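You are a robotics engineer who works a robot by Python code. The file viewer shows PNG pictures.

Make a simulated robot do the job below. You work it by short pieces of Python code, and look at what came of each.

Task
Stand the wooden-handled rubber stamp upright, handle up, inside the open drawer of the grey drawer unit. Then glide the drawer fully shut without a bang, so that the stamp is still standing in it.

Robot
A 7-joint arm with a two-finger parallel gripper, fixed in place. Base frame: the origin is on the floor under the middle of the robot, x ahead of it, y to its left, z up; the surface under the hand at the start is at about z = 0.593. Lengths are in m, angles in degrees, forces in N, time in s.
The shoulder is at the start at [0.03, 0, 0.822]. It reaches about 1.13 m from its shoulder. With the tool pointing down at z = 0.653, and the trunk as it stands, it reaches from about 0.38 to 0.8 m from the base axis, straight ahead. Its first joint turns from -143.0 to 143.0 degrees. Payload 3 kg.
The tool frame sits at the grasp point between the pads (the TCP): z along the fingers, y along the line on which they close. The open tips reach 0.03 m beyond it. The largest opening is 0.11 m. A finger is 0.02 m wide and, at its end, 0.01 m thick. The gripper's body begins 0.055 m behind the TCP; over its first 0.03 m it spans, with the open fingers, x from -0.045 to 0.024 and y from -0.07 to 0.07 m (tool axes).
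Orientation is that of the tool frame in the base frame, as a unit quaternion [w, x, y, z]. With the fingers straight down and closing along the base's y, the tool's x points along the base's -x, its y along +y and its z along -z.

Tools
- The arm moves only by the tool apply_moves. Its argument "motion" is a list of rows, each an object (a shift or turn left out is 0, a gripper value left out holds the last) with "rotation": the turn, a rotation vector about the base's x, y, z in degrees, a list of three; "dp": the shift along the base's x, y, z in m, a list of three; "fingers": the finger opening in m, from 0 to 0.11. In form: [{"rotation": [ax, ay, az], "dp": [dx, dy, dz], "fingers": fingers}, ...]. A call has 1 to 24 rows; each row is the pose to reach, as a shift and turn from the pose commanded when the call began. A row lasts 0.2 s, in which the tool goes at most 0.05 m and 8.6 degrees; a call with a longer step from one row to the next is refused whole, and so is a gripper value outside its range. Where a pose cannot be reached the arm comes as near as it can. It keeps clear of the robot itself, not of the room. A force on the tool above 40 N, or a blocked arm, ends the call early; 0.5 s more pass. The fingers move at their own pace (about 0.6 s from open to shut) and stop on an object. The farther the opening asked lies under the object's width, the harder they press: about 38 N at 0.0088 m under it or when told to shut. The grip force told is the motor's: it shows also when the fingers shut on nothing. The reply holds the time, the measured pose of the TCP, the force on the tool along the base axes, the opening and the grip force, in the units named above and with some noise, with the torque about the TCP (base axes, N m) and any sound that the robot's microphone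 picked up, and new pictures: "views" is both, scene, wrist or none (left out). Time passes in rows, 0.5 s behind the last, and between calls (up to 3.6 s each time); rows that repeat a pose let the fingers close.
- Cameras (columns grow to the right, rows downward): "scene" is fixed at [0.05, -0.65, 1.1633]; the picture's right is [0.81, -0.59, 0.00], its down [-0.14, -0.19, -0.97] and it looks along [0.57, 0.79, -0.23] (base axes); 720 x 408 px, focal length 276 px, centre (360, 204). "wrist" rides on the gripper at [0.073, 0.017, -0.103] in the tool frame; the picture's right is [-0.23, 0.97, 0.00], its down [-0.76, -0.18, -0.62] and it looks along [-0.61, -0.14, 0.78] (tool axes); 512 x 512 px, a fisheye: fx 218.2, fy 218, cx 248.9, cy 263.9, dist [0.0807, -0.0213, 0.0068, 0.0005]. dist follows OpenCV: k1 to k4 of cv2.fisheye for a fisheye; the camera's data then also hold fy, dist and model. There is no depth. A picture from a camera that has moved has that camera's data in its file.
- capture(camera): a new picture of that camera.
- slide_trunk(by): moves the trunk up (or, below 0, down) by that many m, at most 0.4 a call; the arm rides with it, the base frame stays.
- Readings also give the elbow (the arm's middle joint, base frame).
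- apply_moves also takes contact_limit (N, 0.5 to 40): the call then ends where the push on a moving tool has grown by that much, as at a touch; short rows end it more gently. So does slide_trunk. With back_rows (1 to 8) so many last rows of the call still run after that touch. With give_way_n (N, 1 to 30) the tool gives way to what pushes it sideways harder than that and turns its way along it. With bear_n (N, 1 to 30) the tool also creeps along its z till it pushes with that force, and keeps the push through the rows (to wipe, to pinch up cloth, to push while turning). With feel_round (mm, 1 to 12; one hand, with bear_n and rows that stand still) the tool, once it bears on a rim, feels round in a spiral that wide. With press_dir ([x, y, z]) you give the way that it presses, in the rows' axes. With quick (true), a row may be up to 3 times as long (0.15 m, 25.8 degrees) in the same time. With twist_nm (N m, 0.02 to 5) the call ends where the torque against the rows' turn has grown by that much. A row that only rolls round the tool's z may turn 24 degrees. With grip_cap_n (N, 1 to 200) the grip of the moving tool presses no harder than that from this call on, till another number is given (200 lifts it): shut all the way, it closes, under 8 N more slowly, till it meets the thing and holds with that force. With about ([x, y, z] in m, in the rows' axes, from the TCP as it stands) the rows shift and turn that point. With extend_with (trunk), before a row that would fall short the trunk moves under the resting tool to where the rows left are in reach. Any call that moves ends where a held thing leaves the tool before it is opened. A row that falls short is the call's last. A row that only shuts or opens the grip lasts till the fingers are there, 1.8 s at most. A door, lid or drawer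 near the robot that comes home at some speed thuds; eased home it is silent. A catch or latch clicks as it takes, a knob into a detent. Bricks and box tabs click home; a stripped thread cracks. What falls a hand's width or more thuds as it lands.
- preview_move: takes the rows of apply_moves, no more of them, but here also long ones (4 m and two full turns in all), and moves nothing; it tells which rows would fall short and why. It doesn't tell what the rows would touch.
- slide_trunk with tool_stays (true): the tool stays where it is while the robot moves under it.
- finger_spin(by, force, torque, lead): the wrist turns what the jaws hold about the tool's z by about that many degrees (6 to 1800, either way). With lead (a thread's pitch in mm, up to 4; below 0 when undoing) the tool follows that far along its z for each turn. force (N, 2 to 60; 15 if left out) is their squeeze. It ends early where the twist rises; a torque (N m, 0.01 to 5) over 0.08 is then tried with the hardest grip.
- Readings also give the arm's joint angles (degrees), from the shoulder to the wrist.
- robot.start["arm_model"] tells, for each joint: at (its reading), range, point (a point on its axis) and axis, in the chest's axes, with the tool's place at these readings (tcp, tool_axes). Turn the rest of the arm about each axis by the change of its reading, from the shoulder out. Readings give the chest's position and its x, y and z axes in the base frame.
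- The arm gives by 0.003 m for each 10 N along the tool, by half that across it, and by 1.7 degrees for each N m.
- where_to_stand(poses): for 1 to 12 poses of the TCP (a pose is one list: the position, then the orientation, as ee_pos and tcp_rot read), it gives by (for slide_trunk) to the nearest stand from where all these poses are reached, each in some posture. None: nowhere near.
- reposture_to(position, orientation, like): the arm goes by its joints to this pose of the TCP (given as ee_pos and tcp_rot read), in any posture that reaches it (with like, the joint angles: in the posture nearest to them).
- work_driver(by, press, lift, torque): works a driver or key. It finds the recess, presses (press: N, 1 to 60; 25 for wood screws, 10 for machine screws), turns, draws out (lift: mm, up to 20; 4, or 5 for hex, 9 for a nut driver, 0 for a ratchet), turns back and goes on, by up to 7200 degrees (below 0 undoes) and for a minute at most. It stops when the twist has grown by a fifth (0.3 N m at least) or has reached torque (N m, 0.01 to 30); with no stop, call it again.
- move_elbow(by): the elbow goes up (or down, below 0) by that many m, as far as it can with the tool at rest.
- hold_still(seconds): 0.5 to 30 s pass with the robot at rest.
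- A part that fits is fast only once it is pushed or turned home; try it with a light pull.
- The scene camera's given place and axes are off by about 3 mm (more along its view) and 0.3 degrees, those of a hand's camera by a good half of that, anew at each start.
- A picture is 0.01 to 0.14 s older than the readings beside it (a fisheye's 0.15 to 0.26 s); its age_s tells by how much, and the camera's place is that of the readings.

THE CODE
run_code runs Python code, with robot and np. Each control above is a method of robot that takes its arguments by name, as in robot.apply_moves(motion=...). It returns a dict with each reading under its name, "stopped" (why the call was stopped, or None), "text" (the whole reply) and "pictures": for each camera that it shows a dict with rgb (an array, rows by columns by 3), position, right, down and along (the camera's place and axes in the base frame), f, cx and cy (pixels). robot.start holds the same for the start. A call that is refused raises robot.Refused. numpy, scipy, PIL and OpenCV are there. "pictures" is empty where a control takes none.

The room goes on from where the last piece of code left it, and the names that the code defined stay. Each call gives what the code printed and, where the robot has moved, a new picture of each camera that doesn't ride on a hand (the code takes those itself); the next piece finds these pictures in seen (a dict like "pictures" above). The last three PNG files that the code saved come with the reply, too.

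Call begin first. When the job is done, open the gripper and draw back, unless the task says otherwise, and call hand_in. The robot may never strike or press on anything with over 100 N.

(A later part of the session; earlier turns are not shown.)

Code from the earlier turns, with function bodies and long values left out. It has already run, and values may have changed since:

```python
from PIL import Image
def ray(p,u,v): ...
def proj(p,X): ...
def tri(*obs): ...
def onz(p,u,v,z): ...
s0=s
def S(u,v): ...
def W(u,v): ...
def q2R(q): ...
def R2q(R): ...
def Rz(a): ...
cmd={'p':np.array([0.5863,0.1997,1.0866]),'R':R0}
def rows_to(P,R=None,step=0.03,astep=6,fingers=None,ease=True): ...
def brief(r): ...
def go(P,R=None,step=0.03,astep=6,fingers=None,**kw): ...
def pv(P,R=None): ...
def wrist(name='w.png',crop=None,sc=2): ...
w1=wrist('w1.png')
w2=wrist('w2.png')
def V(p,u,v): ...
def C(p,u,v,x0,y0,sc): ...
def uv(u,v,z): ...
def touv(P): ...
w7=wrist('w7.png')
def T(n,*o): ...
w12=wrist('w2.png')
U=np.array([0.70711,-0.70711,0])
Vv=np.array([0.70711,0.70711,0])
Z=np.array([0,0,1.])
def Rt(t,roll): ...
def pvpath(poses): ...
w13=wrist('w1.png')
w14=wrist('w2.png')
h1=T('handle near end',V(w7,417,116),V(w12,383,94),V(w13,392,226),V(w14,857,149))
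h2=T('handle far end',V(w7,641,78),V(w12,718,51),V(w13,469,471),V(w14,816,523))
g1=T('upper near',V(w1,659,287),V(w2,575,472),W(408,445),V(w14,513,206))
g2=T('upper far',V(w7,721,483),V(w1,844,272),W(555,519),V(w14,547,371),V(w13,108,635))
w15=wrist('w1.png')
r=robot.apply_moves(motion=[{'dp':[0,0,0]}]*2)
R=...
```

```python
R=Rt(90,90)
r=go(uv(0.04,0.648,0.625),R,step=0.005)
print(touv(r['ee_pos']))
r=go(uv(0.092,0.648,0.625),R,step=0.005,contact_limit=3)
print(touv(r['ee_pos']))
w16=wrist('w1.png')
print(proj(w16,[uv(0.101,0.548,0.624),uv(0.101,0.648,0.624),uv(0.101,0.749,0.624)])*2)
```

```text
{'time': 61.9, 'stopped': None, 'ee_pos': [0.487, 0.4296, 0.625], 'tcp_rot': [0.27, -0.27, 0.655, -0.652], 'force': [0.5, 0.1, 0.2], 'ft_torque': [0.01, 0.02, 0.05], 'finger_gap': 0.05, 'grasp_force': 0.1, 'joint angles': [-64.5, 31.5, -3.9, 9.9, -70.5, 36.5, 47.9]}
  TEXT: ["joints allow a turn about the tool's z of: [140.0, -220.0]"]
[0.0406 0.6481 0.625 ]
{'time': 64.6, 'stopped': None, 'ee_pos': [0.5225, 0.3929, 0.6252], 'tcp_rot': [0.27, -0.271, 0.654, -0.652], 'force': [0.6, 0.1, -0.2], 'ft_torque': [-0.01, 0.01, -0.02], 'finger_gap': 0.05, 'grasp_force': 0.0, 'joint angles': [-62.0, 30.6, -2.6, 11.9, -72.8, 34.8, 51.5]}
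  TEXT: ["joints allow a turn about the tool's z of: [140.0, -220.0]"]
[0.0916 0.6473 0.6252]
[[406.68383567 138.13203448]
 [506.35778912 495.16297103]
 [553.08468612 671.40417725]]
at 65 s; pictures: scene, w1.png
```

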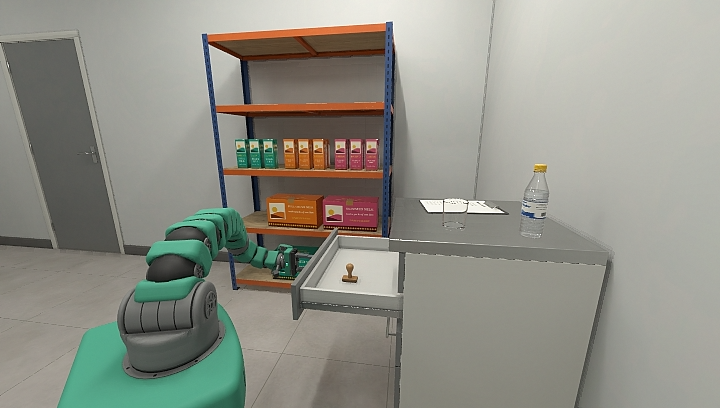

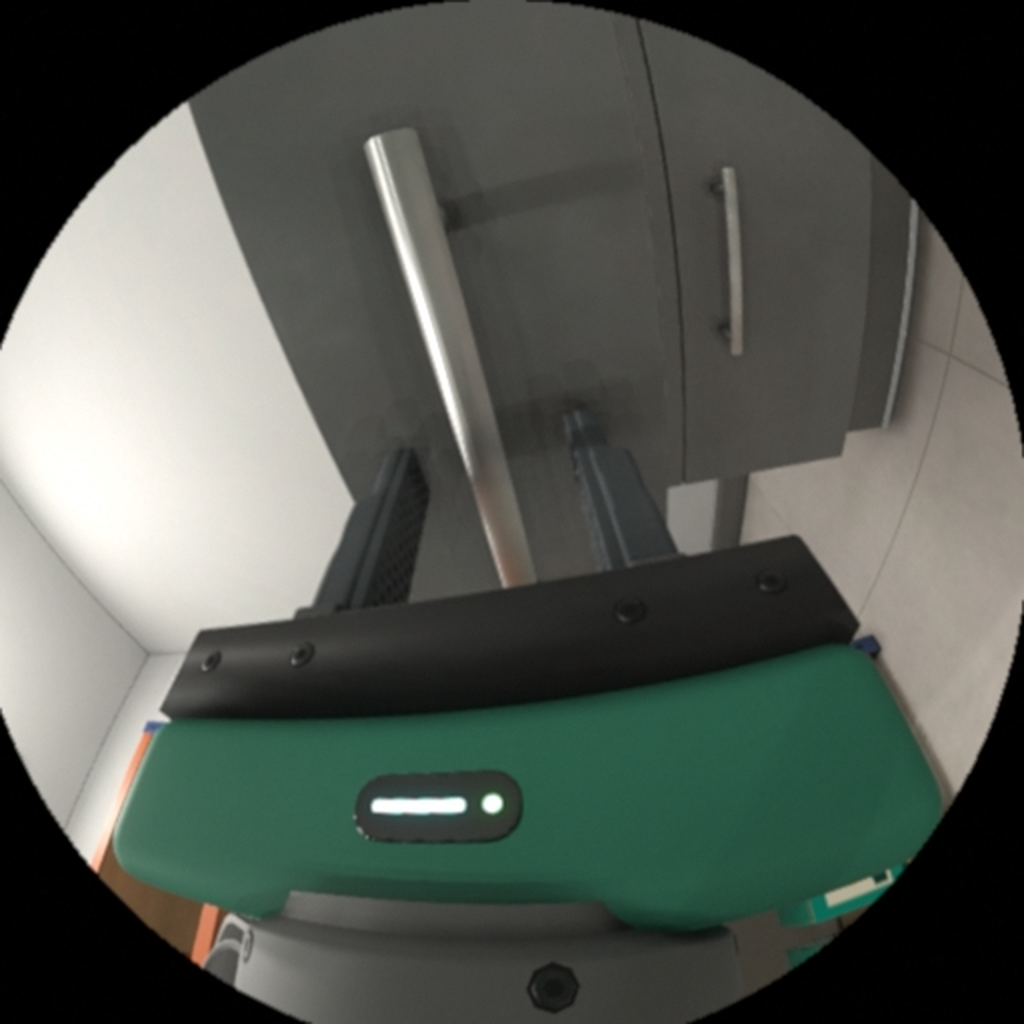

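```python
r=go(uv(0.092,0.648,0.626),R,step=0.005)
r=robot.apply_moves(motion=[{'fingers':f} for f in (0.04,0.03,0.024,0.02,0.02)]);brief(r)
r=robot.apply_moves(motion=[{'fingers':0.0}]*3,grip_cap_n=18);brief(r)
r=robot.hold_still(seconds=1);brief(r)
print(touv(r['ee_pos']))
w17=wrist('w1.png')
```

```text
{'time': 65.3, 'stopped': None, 'ee_pos': [0.5227, 0.3931, 0.6253], 'tcp_rot': [0.27, -0.271, 0.654, -0.652], 'force': [0.4, 0.2, -0.5], 'ft_torque': [-0.04, 0.0, 0.01], 'finger_gap': 0.05, 'grasp_force': 0.1, 'joint angles': [-62.0, 30.6, -2.6, 11.8, -72.8, 34.8, 51.4]}
  TEXT: ["joints allow a turn about the tool's z of: [140.0, -220.0]"]
{'time': 68.6, 'stopped': None, 'ee_pos': [0.5241, 0.3936, 0.6255], 'tcp_rot': [0.269, -0.271, 0.655, -0.652], 'force': [0.8, 0.2, -0.3], 'ft_torque': [0.02, -0.01, -0.02], 'finger_gap': 0.0202, 'grasp_force': 0.0, 'joint angles': [-61.8, 30.6, -2.7, 11.8, -72.8, 34.8, 51.1]}
  TEXT: ['mean force: [0.1, 0.05, 0.06]', "joints allow a turn about the tool's z of: [140.0, -220.0]"]
{'time': 70.0, 'stopped': None, 'ee_pos': [0.5237, 0.3934, 0.6255], 'tcp_rot': [0.269, -0.27, 0.656, -0.652], 'force': [-1.5, -1.5, 0.2], 'ft_torque': [0.1, -0.16, 0.04], 'finger_gap': 0.0117, 'grasp_force': 15.3, 'joint angles': [-61.8, 30.5, -2.7, 11.8, -72.6, 34.8, 51.3]}
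  TEXT: ['mean force: [-0.37, -0.2, -0.16]', "joints allow a turn about the tool's z of: [140.0, -220.0]"]
{'time': 71.0, 'stopped': None, 'ee_pos': [0.5237, 0.3934, 0.6255], 'tcp_rot': [0.269, -0.27, 0.656, -0.652], 'force': [-1.9, -1.6, -0.9], 'ft_torque': [-0.06, 0.06, 0.04], 'finger_gap': 0.0117, 'grasp_force': 16.2, 'joint angles': [-61.8, 30.5, -2.7, 11.8, -72.6, 34.8, 51.3]}
  TEXT: ['mean force: [-1.32, -0.56, -0.07]']
[0.0921 0.6485 0.6255]
at 72 s; pictures: scene, w1.png
```

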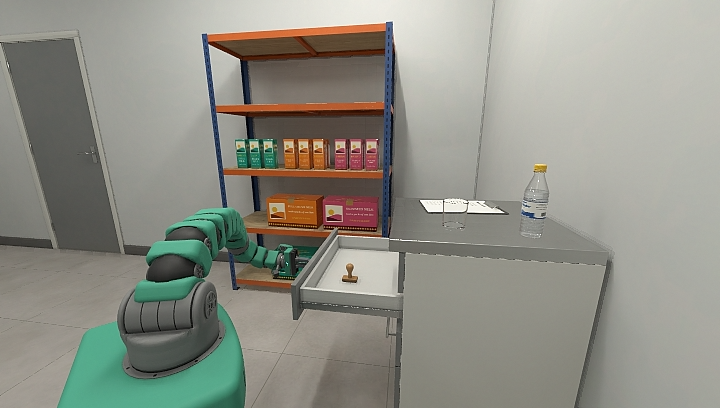

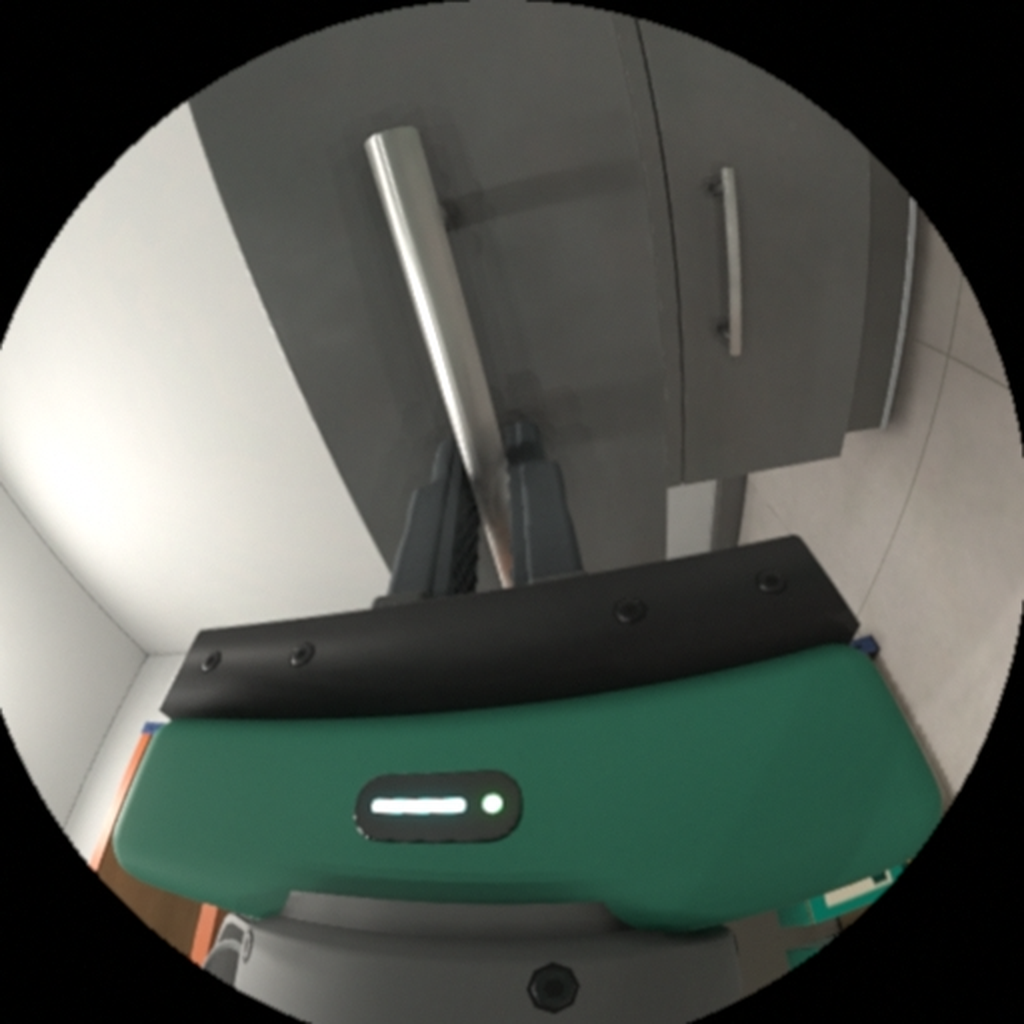

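```python
def glide(d,n=24,dv=0,dz=0,**kw):
    s=np.arange(1,n+1)/n; s=(1-np.cos(np.pi*s))/2
    D=U*d+Vv*dv+Z*dz
    r=robot.apply_moves(motion=[{'dp':list(map(float,D*k))} for k in s],**kw)
    if r['stopped']: cmd['p']=np.array(r['ee_pos'])
    else: cmd['p']=cmd['p']+D
    brief(r);print('uvz',touv(r['ee_pos']),'F uvz',touv(r['force']));return r
def scn(name='s.png',box=(290,210,430,350),sc=7):
    p=robot.capture(camera='scene')['pictures']['scene']
    Image.fromarray(p['rgb'][box[1]:box[3],box[0]:box[2]]).resize(((box[2]-box[0])*sc,(box[3]-box[1])*sc),Image.BICUBIC).save(name);return p
r=glide(0.06,contact_limit=15)
r=robot.hold_still(seconds=1);brief(r)
s1=scn()
```

```text
{'time': 76.5, 'stopped': None, 'ee_pos': [0.5638, 0.3525, 0.6248], 'tcp_rot': [0.269, -0.271, 0.657, -0.65], 'force': [-5.6, 1.5, -1.3], 'ft_torque': [0.08, -0.05, 0.08], 'finger_gap': 0.0117, 'grasp_force': 15.7, 'joint angles': [-58.4, 29.8, -1.5, 13.4, -76.4, 33.1, 54.1]}
  TEXT: ["joints allow a turn about the tool's z of: [120.0, -220.0]"]
uvz [0.1494 0.6479 0.6248] F uvz [-5.0205 -2.8992 -1.3   ]
{'time': 77.5, 'stopped': None, 'ee_pos': [0.5639, 0.3524, 0.6248], 'tcp_rot': [0.269, -0.271, 0.657, -0.65], 'force': [-4.7, 2.0, -1.2], 'ft_torque': [0.2, -0.08, -0.02], 'finger_gap': 0.0117, 'grasp_force': 15.8, 'joint angles': [-58.4, 29.8, -1.5, 13.4, -76.4, 33.1, 54.1]}
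  TEXT: ['mean force: [-4.85, 1.35, -1.14]']
at 78 s; pictures: scene, s.png
```

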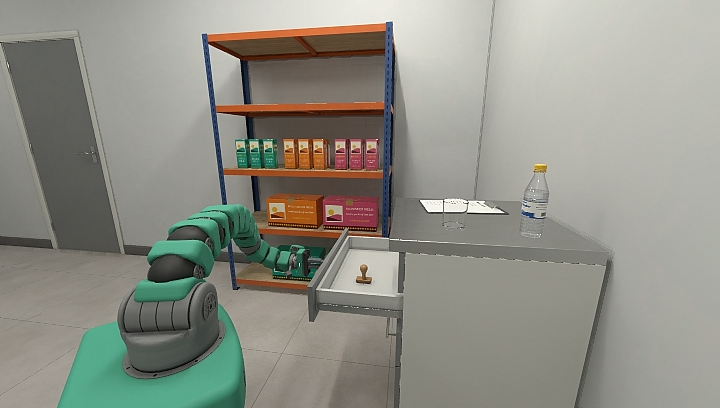

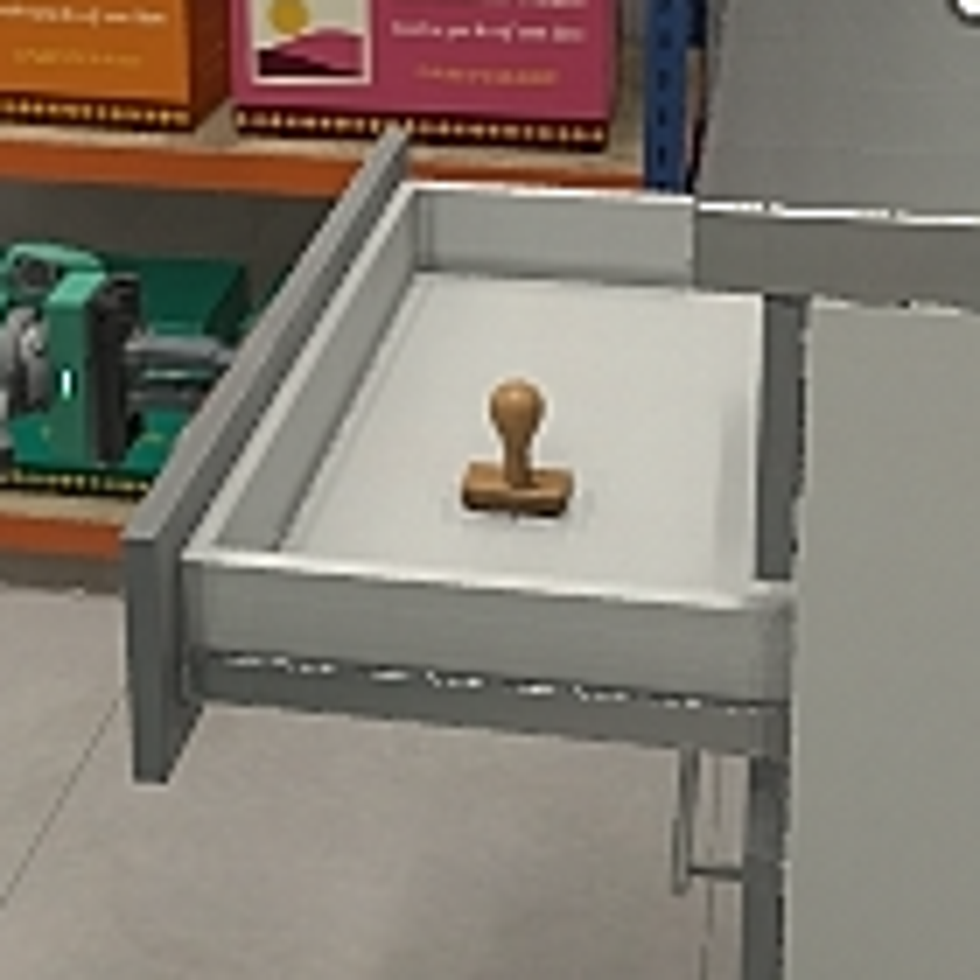

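```python
r=glide(0.10,contact_limit=12)
s2=scn('s1.png')
if not r['stopped']:
    r=glide(0.04,n=16,contact_limit=8)
    s3=scn('s2.png',box=(360,240,430,330),sc=11)
    r=robot.hold_still(seconds=1);brief(r)
```

```text
{'time': 83.0, 'stopped': None, 'ee_pos': [0.6351, 0.2814, 0.6236], 'tcp_rot': [0.269, -0.271, 0.656, -0.651], 'force': [-4.4, 1.3, 0.2], 'ft_torque': [0.04, 0.0, 0.02], 'finger_gap': 0.0117, 'grasp_force': 15.4, 'joint angles': [-51.3, 29.3, 0.1, 14.7, -84.7, 31.0, 56.8]}
  TEXT: ["joints allow a turn about the tool's z of: [140.0, -220.0]"]
uvz [0.2501 0.6481 0.6236] F uvz [-4.0305 -2.192   0.2   ]
{'time': 86.3, 'stopped': None, 'ee_pos': [0.6638, 0.2522, 0.6245], 'tcp_rot': [0.269, -0.271, 0.656, -0.651], 'force': [-5.2, -0.7, -0.1], 'ft_torque': [-0.02, 0.03, -0.04], 'finger_gap': 0.0117, 'grasp_force': 16.0, 'joint angles': [-48.2, 29.3, 0.7, 14.8, -88.3, 30.2, 57.1]}
  TEXT: ["joints allow a turn about the tool's z of: [140.0, -220.0]"]
uvz [0.291  0.6477 0.6245] F uvz [-3.182  -4.1719 -0.1   ]
{'time': 87.3, 'stopped': None, 'ee_pos': [0.6639, 0.2522, 0.6245], 'tcp_rot': [0.269, -0.271, 0.656, -0.651], 'force': [-6.3, 0.4, -0.7], 'ft_torque': [0.12, -0.06, -0.02], 'finger_gap': 0.0117, 'grasp_force': 15.6, 'joint angles': [-48.2, 29.3, 0.7, 14.8, -88.3, 30.2, 57.1]}
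  TEXT: ['mean force: [-6.28, -0.25, 0.01]']
at 87 s; pictures: scene, s1.png, s2.png
```

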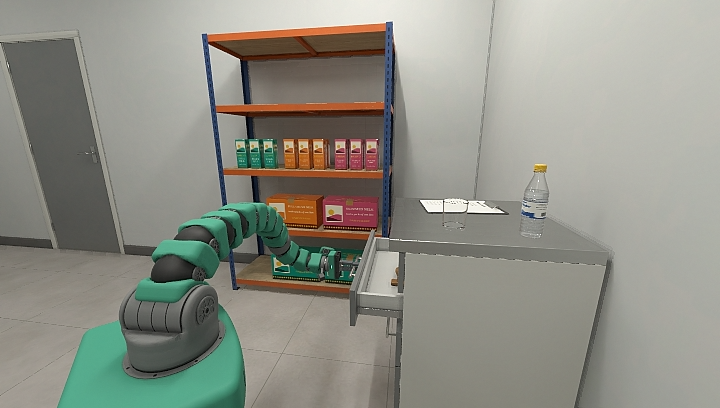

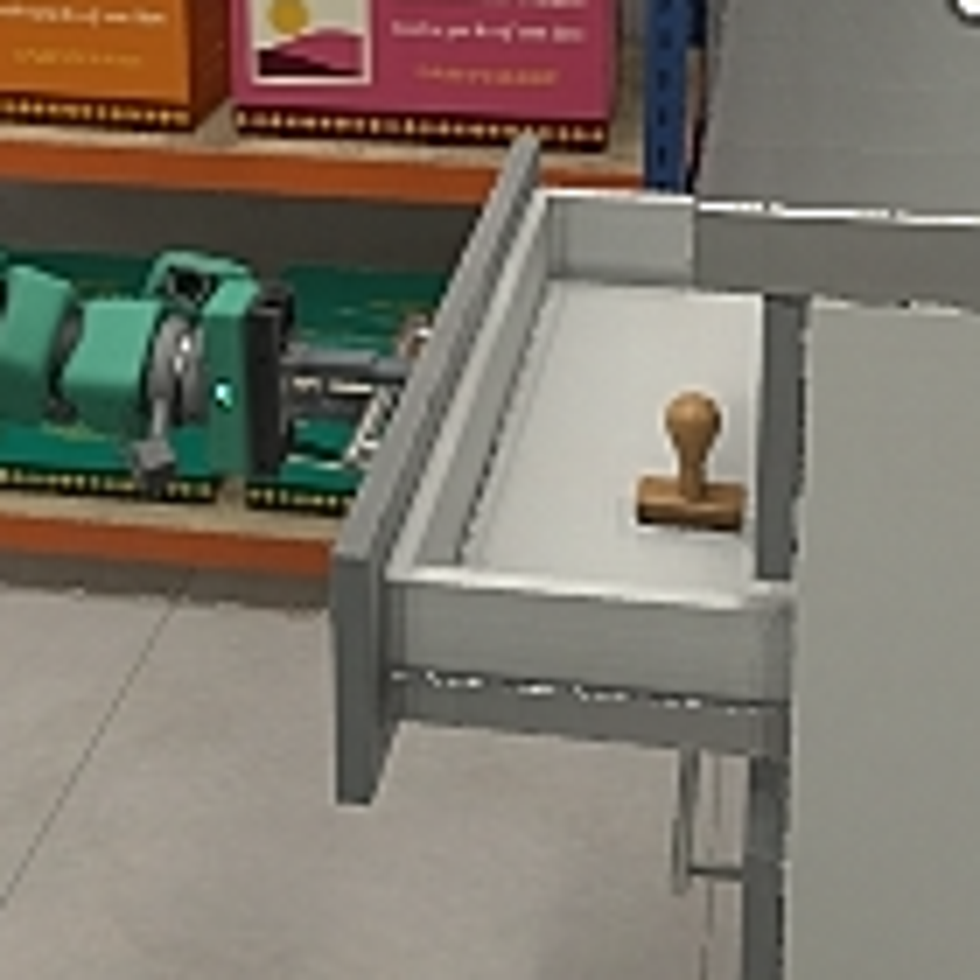

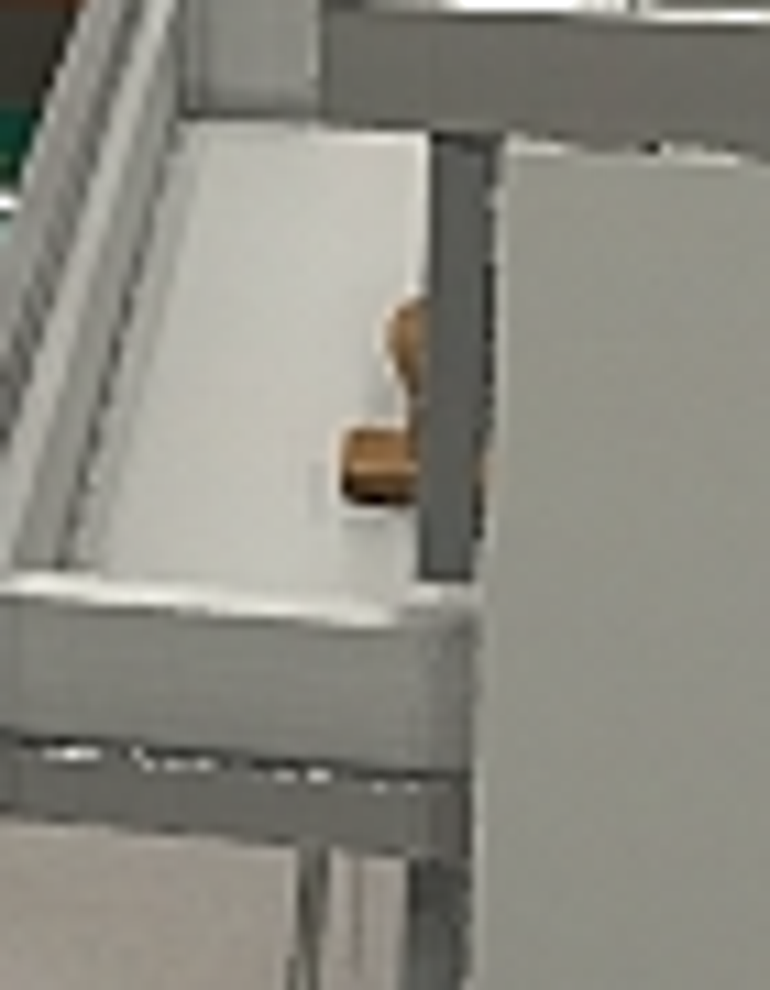

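```python
r=glide(0.018,n=10,dv=-0.0004,contact_limit=8)
s4=scn('s1.png',box=(360,240,430,330),sc=11)
if not r['stopped']:
    r=glide(0.10,dv=-0.0006,contact_limit=8)
    r=robot.hold_still(seconds=1);brief(r)
    s5=scn('s2.png',box=(340,230,430,345),sc=9)
```

```text
{'time': 89.7, 'stopped': None, 'ee_pos': [0.6778, 0.24, 0.6247], 'tcp_rot': [0.269, -0.271, 0.656, -0.651], 'force': [-6.2, 0.8, -1.0], 'ft_torque': [-0.01, 0.12, 0.05], 'finger_gap': 0.0117, 'grasp_force': 15.4, 'joint angles': [-46.8, 29.3, 1.0, 14.8, -89.9, 29.9, 57.1]}
  TEXT: ["joints allow a turn about the tool's z of: [140.0, -220.0]"]
uvz [0.3096 0.649  0.6247] F uvz [-4.9498 -3.8184 -1.    ]
{'time': 95.2, 'stopped': None, 'ee_pos': [0.746, 0.1707, 0.6253], 'tcp_rot': [0.269, -0.271, 0.656, -0.651], 'force': [-1.7, 4.4, -0.1], 'ft_torque': [-0.04, 0.06, 0.01], 'finger_gap': 0.0117, 'grasp_force': 15.6, 'joint angles': [-44.3, 29.6, 6.1, 13.8, -100.4, 27.4, 54.7]}
  TEXT: ["joints allow a turn about the tool's z of: [130.0, -220.0]"]
uvz [0.4068 0.6482 0.6253] F uvz [-4.3134  1.9092 -0.1   ]
{'time': 96.2, 'stopped': None, 'ee_pos': [0.7464, 0.1703, 0.6253], 'tcp_rot': [0.269, -0.271, 0.656, -0.651], 'force': [-2.5, 4.2, -0.2], 'ft_torque': [0.15, -0.05, -0.06], 'finger_gap': 0.0117, 'grasp_force': 15.9, 'joint angles': [-44.2, 29.6, 6.1, 13.8, -100.5, 27.4, 54.7]}
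  TEXT: ['mean force: [-2.35, 3.73, 0.26]']
at 96 s; pictures: scene, s1.png, s2.png
```

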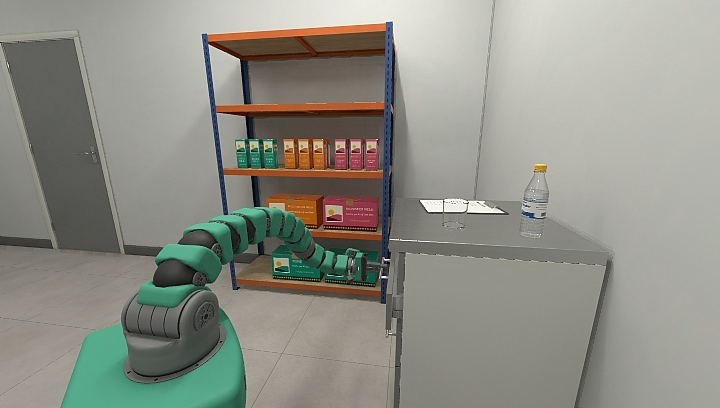

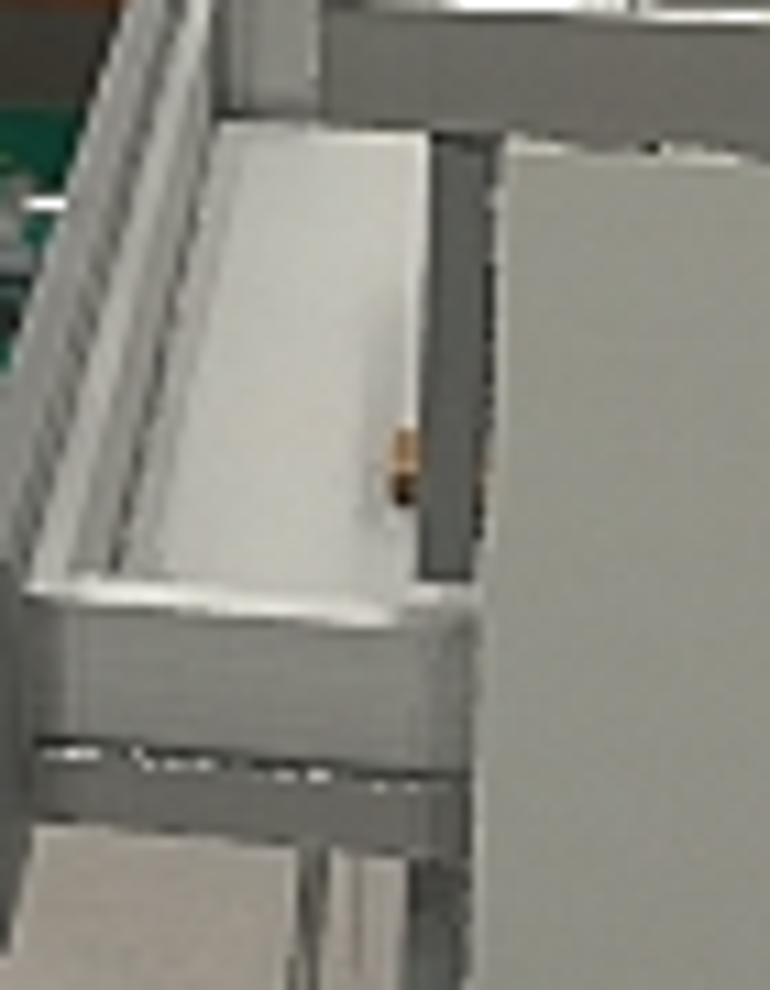

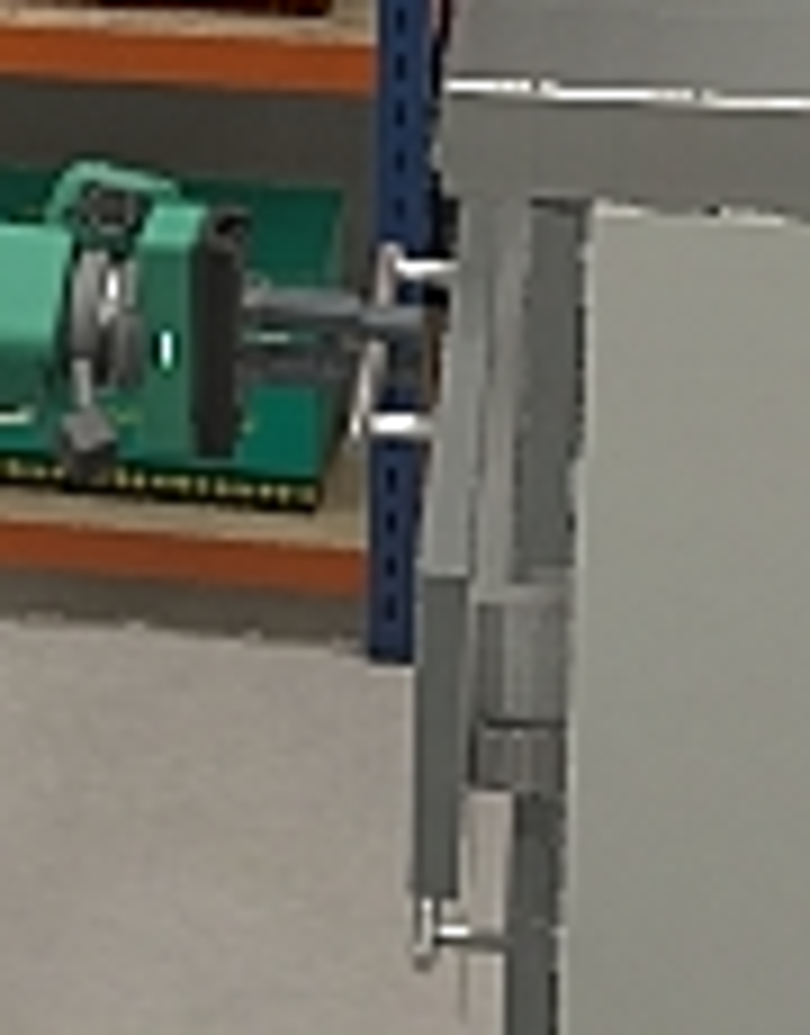

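```python
r=glide(0.022,n=20,contact_limit=7)
if not r['stopped']:
    r=robot.hold_still(seconds=0.6);brief(r)
    r=go(cmd['p']+U*0.019,step=0.0008,contact_limit=7)
    print(touv(r['ee_pos']),touv(r['force']))
r=robot.hold_still(seconds=1);brief(r);print(touv(r['ee_pos']))
s6=scn('s2.png',box=(340,230,430,345),sc=9)
w18=wrist('w1.png')
```

```text
{'time': 100.3, 'stopped': None, 'ee_pos': [0.7642, 0.1521, 0.6251], 'tcp_rot': [0.269, -0.271, 0.656, -0.651], 'force': [0.7, 3.0, 0.6], 'ft_torque': [0.1, -0.14, 0.01], 'finger_gap': 0.0117, 'grasp_force': 15.8, 'joint angles': [-42.7, 29.9, 6.5, 13.2, -102.1, 26.8, 53.8]}
  TEXT: ["joints allow a turn about the tool's z of: [140.0, -220.0]"]
uvz [0.4328 0.6479 0.6251] F uvz [-1.6264  2.6163  0.6   ]
{'time': 100.9, 'stopped': None, 'ee_pos': [0.7642, 0.152, 0.6251], 'tcp_rot': [0.269, -0.271, 0.656, -0.651], 'force': [0.7, 2.3, 0.1], 'ft_torque': [-0.06, 0.1, 0.05], 'finger_gap': 0.0117, 'grasp_force': 15.7, 'joint angles': [-42.7, 29.9, 6.5, 13.2, -102.1, 26.8, 53.8]}
  TEXT: ['mean force: [0.34, 2.9, 0.13]']
{'time': 105.3, 'stopped': "stopped in row 19: the force on the tool changed by as much as was asked; the commanded pose now lies on the row's line, as far along as the tool got", 'ee_pos': [0.7713, 0.1455, 0.6246], 'tcp_rot': [0.27, -0.271, 0.656, -0.651], 'force': [-0.1, 1.6, -0.2], 'ft_torque': [0.12, -0.14, 0.03], 'finger_gap': 0.0117, 'grasp_force': 15.9, 'joint angles': [-41.9, 30.1, 6.6, 12.9, -102.7, 26.6, 53.2]}
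  TEXT: ["joints allow a turn about the tool's z of: [140.0, -220.0]", 'heard: click', "stopped in row 19: the force on the tool changed by as much as was asked; the commanded pose now lies on the row's line, as far along as the tool got"]
[0.4425 0.6483 0.6246] [-1.2021  1.0607 -0.2   ]
{'time': 106.3, 'stopped': None, 'ee_pos': [0.7713, 0.1455, 0.6246], 'tcp_rot': [0.27, -0.271, 0.656, -0.651], 'force': [1.3, 3.3, 0.0], 'ft_torque': [0.09, -0.05, -0.04], 'finger_gap': 0.0117, 'grasp_force': 15.3, 'joint angles': [-41.9, 30.1, 6.6, 12.9, -102.7, 26.6, 53.2]}
  TEXT: ['mean force: [0.54, 2.31, 0.16]']
[0.4425 0.6483 0.6246]
at 107 s; pictures: scene, s2.png, w1.png
```

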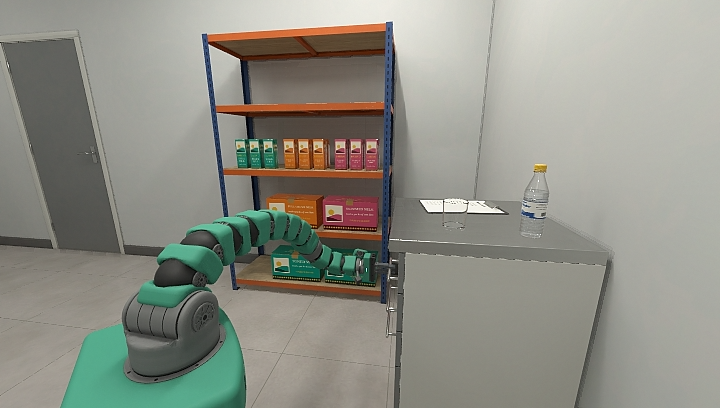

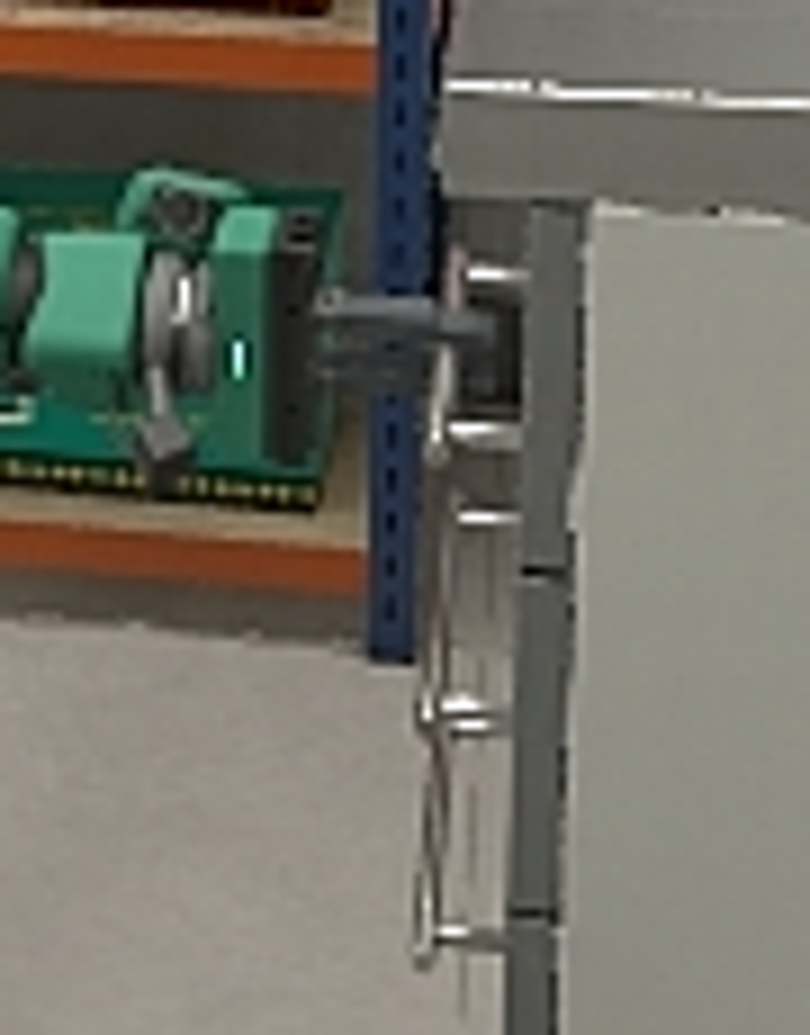

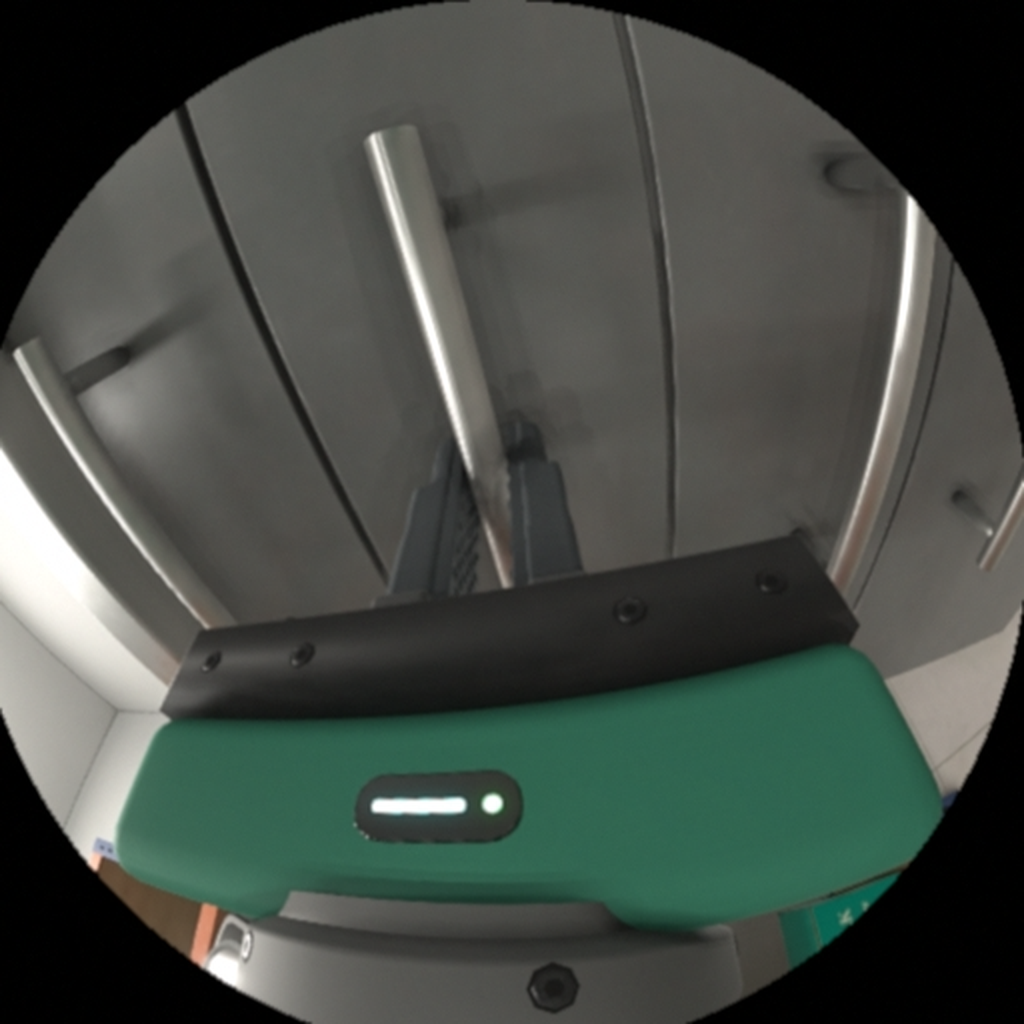

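```python
r=robot.apply_moves(motion=[{'fingers':f} for f in (0.016,0.016,0.022,0.03,0.04,0.05,0.05)]);brief(r)
r=go(cmd['p']-U*0.06,step=0.005,contact_limit=6)
r=go(cmd['p']-U*0.12+Z*0.04,step=0.015,fingers=0.09)
r=robot.hold_still(seconds=3);brief(r)
s7=scn('s2.png',box=(340,230,430,345),sc=9)
w19=wrist('w1.png')
a=s0['rgb'][150:260,380:620];b=s7['rgb'][150:260,380:620]
Image.fromarray(np.vstack([a,b])).resize((1200,1100),Image.BICUBIC).save('cmp.png')
```

```text
{'time': 109.0, 'stopped': None, 'ee_pos': [0.7702, 0.1439, 0.6258], 'tcp_rot': [0.269, -0.272, 0.654, -0.652], 'force': [-0.4, 0.2, 0.1], 'ft_torque': [0.0, -0.02, -0.04], 'finger_gap': 0.0497, 'grasp_force': 0.1, 'joint angles': [-41.8, 30.1, 6.6, 13.0, -102.9, 26.6, 53.5]}
  TEXT: ['mean force: [0.03, 0.5, -0.03]', "joints allow a turn about the tool's z of: [140.0, -220.0]"]
{'time': 112.1, 'stopped': None, 'ee_pos': [0.7286, 0.1851, 0.6262], 'tcp_rot': [0.269, -0.272, 0.654, -0.652], 'force': [0.1, 0.2, 0.4], 'ft_torque': [-0.03, 0.03, 0.03], 'finger_gap': 0.0497, 'grasp_force': 0.1, 'joint angles': [-44.5, 29.3, 4.7, 14.5, -98.2, 28.2, 56.0]}
  TEXT: ["joints allow a turn about the tool's z of: [140.0, -220.0]"]
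{'time': 114.4, 'stopped': None, 'ee_pos': [0.644, 0.2708, 0.6658], 'tcp_rot': [0.269, -0.272, 0.654, -0.652], 'force': [-0.6, 0.6, -0.2], 'ft_torque': [-0.02, 0.0, 0.01], 'finger_gap': 0.0898, 'grasp_force': 0.1, 'joint angles': [-51.5, 26.8, 1.3, 16.4, -86.8, 30.8, 56.1]}
  TEXT: ["joints allow a turn about the tool's z of: [140.0, -220.0]"]
{'time': 117.4, 'stopped': None, 'ee_pos': [0.644, 0.2707, 0.6657], 'tcp_rot': [0.269, -0.272, 0.654, -0.652], 'force': [0.0, -0.6, -0.1], 'ft_torque': [-0.04, -0.01, 0.0], 'finger_gap': 0.0898, 'grasp_force': 0.0, 'joint angles': [-51.5, 26.9, 1.3, 16.4, -86.8, 30.8, 56.0]}
  TEXT: ['mean force: [0.02, -0.11, 0.06]']
at 118 s; pictures: scene, s2.png, w1.png, cmp.png
```

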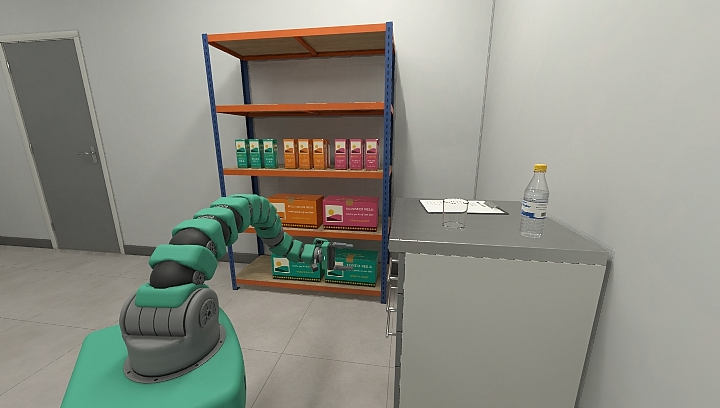

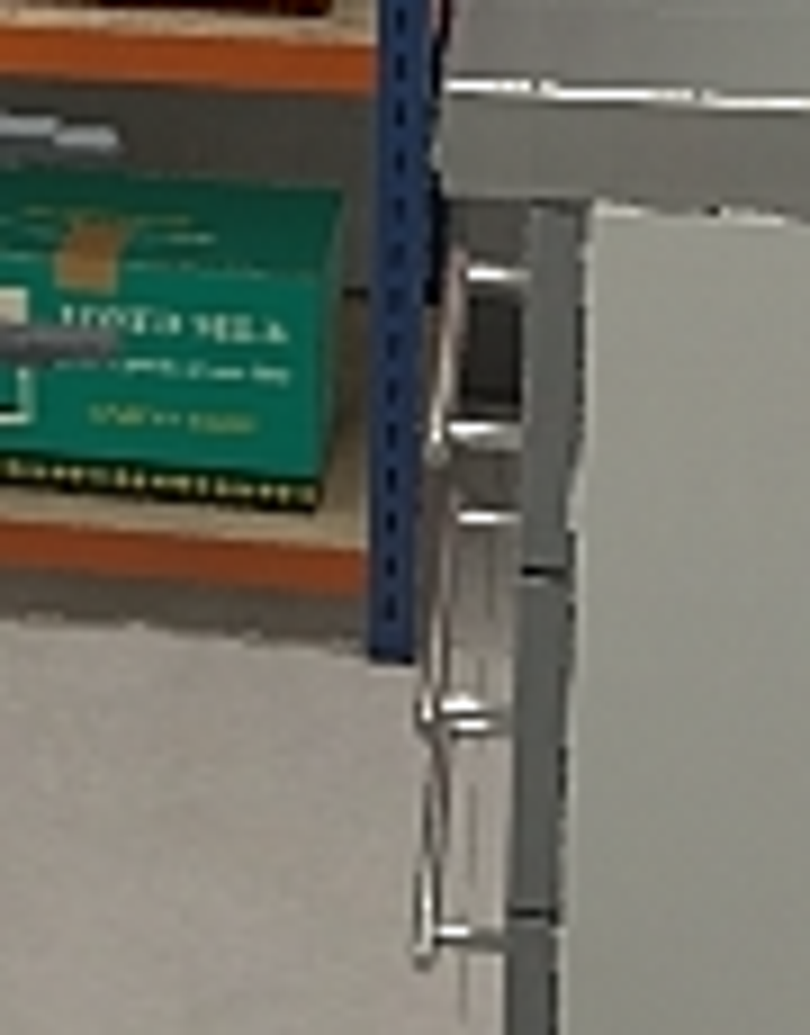

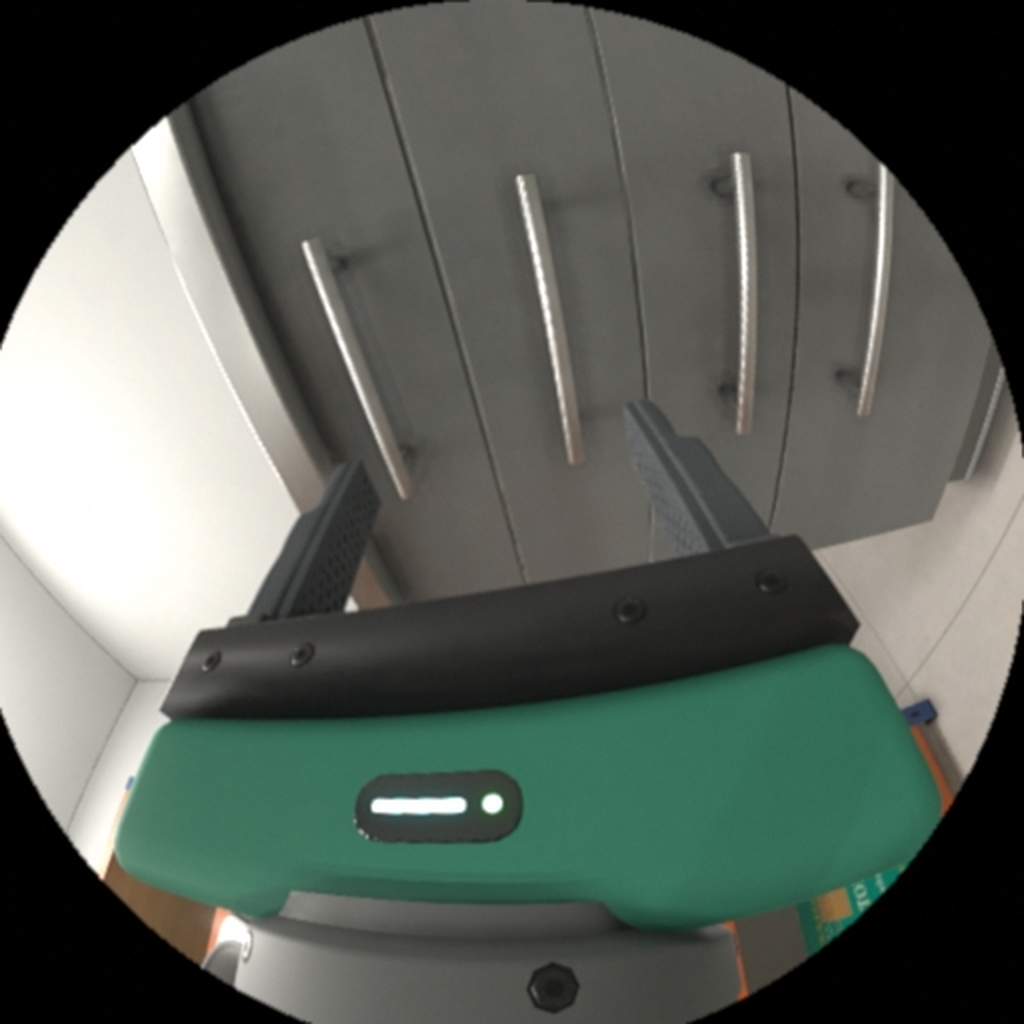

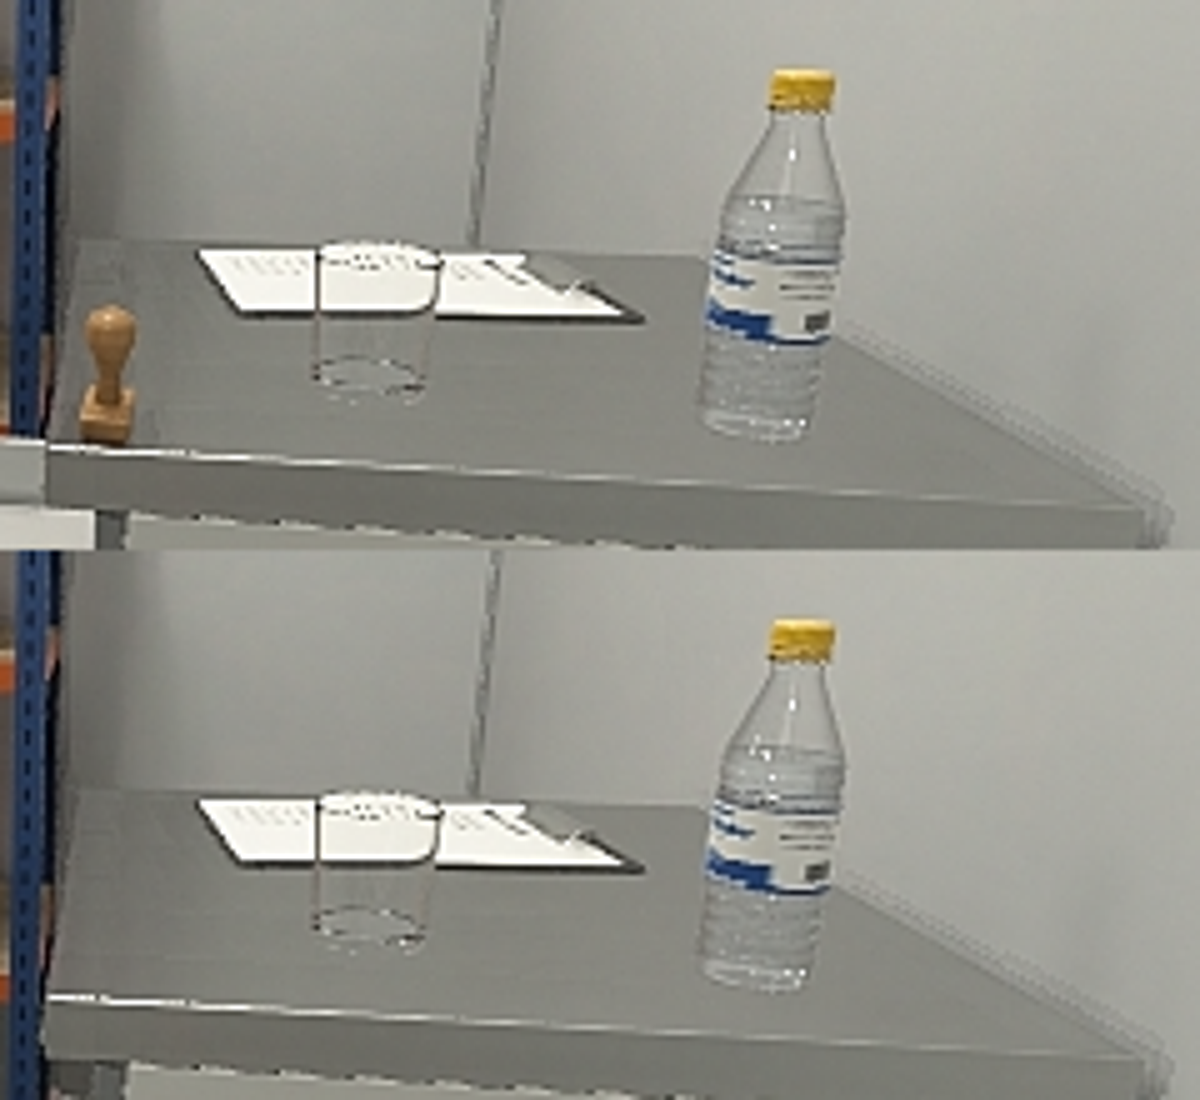

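Request:
hand_in()

```text
Handed in.
```

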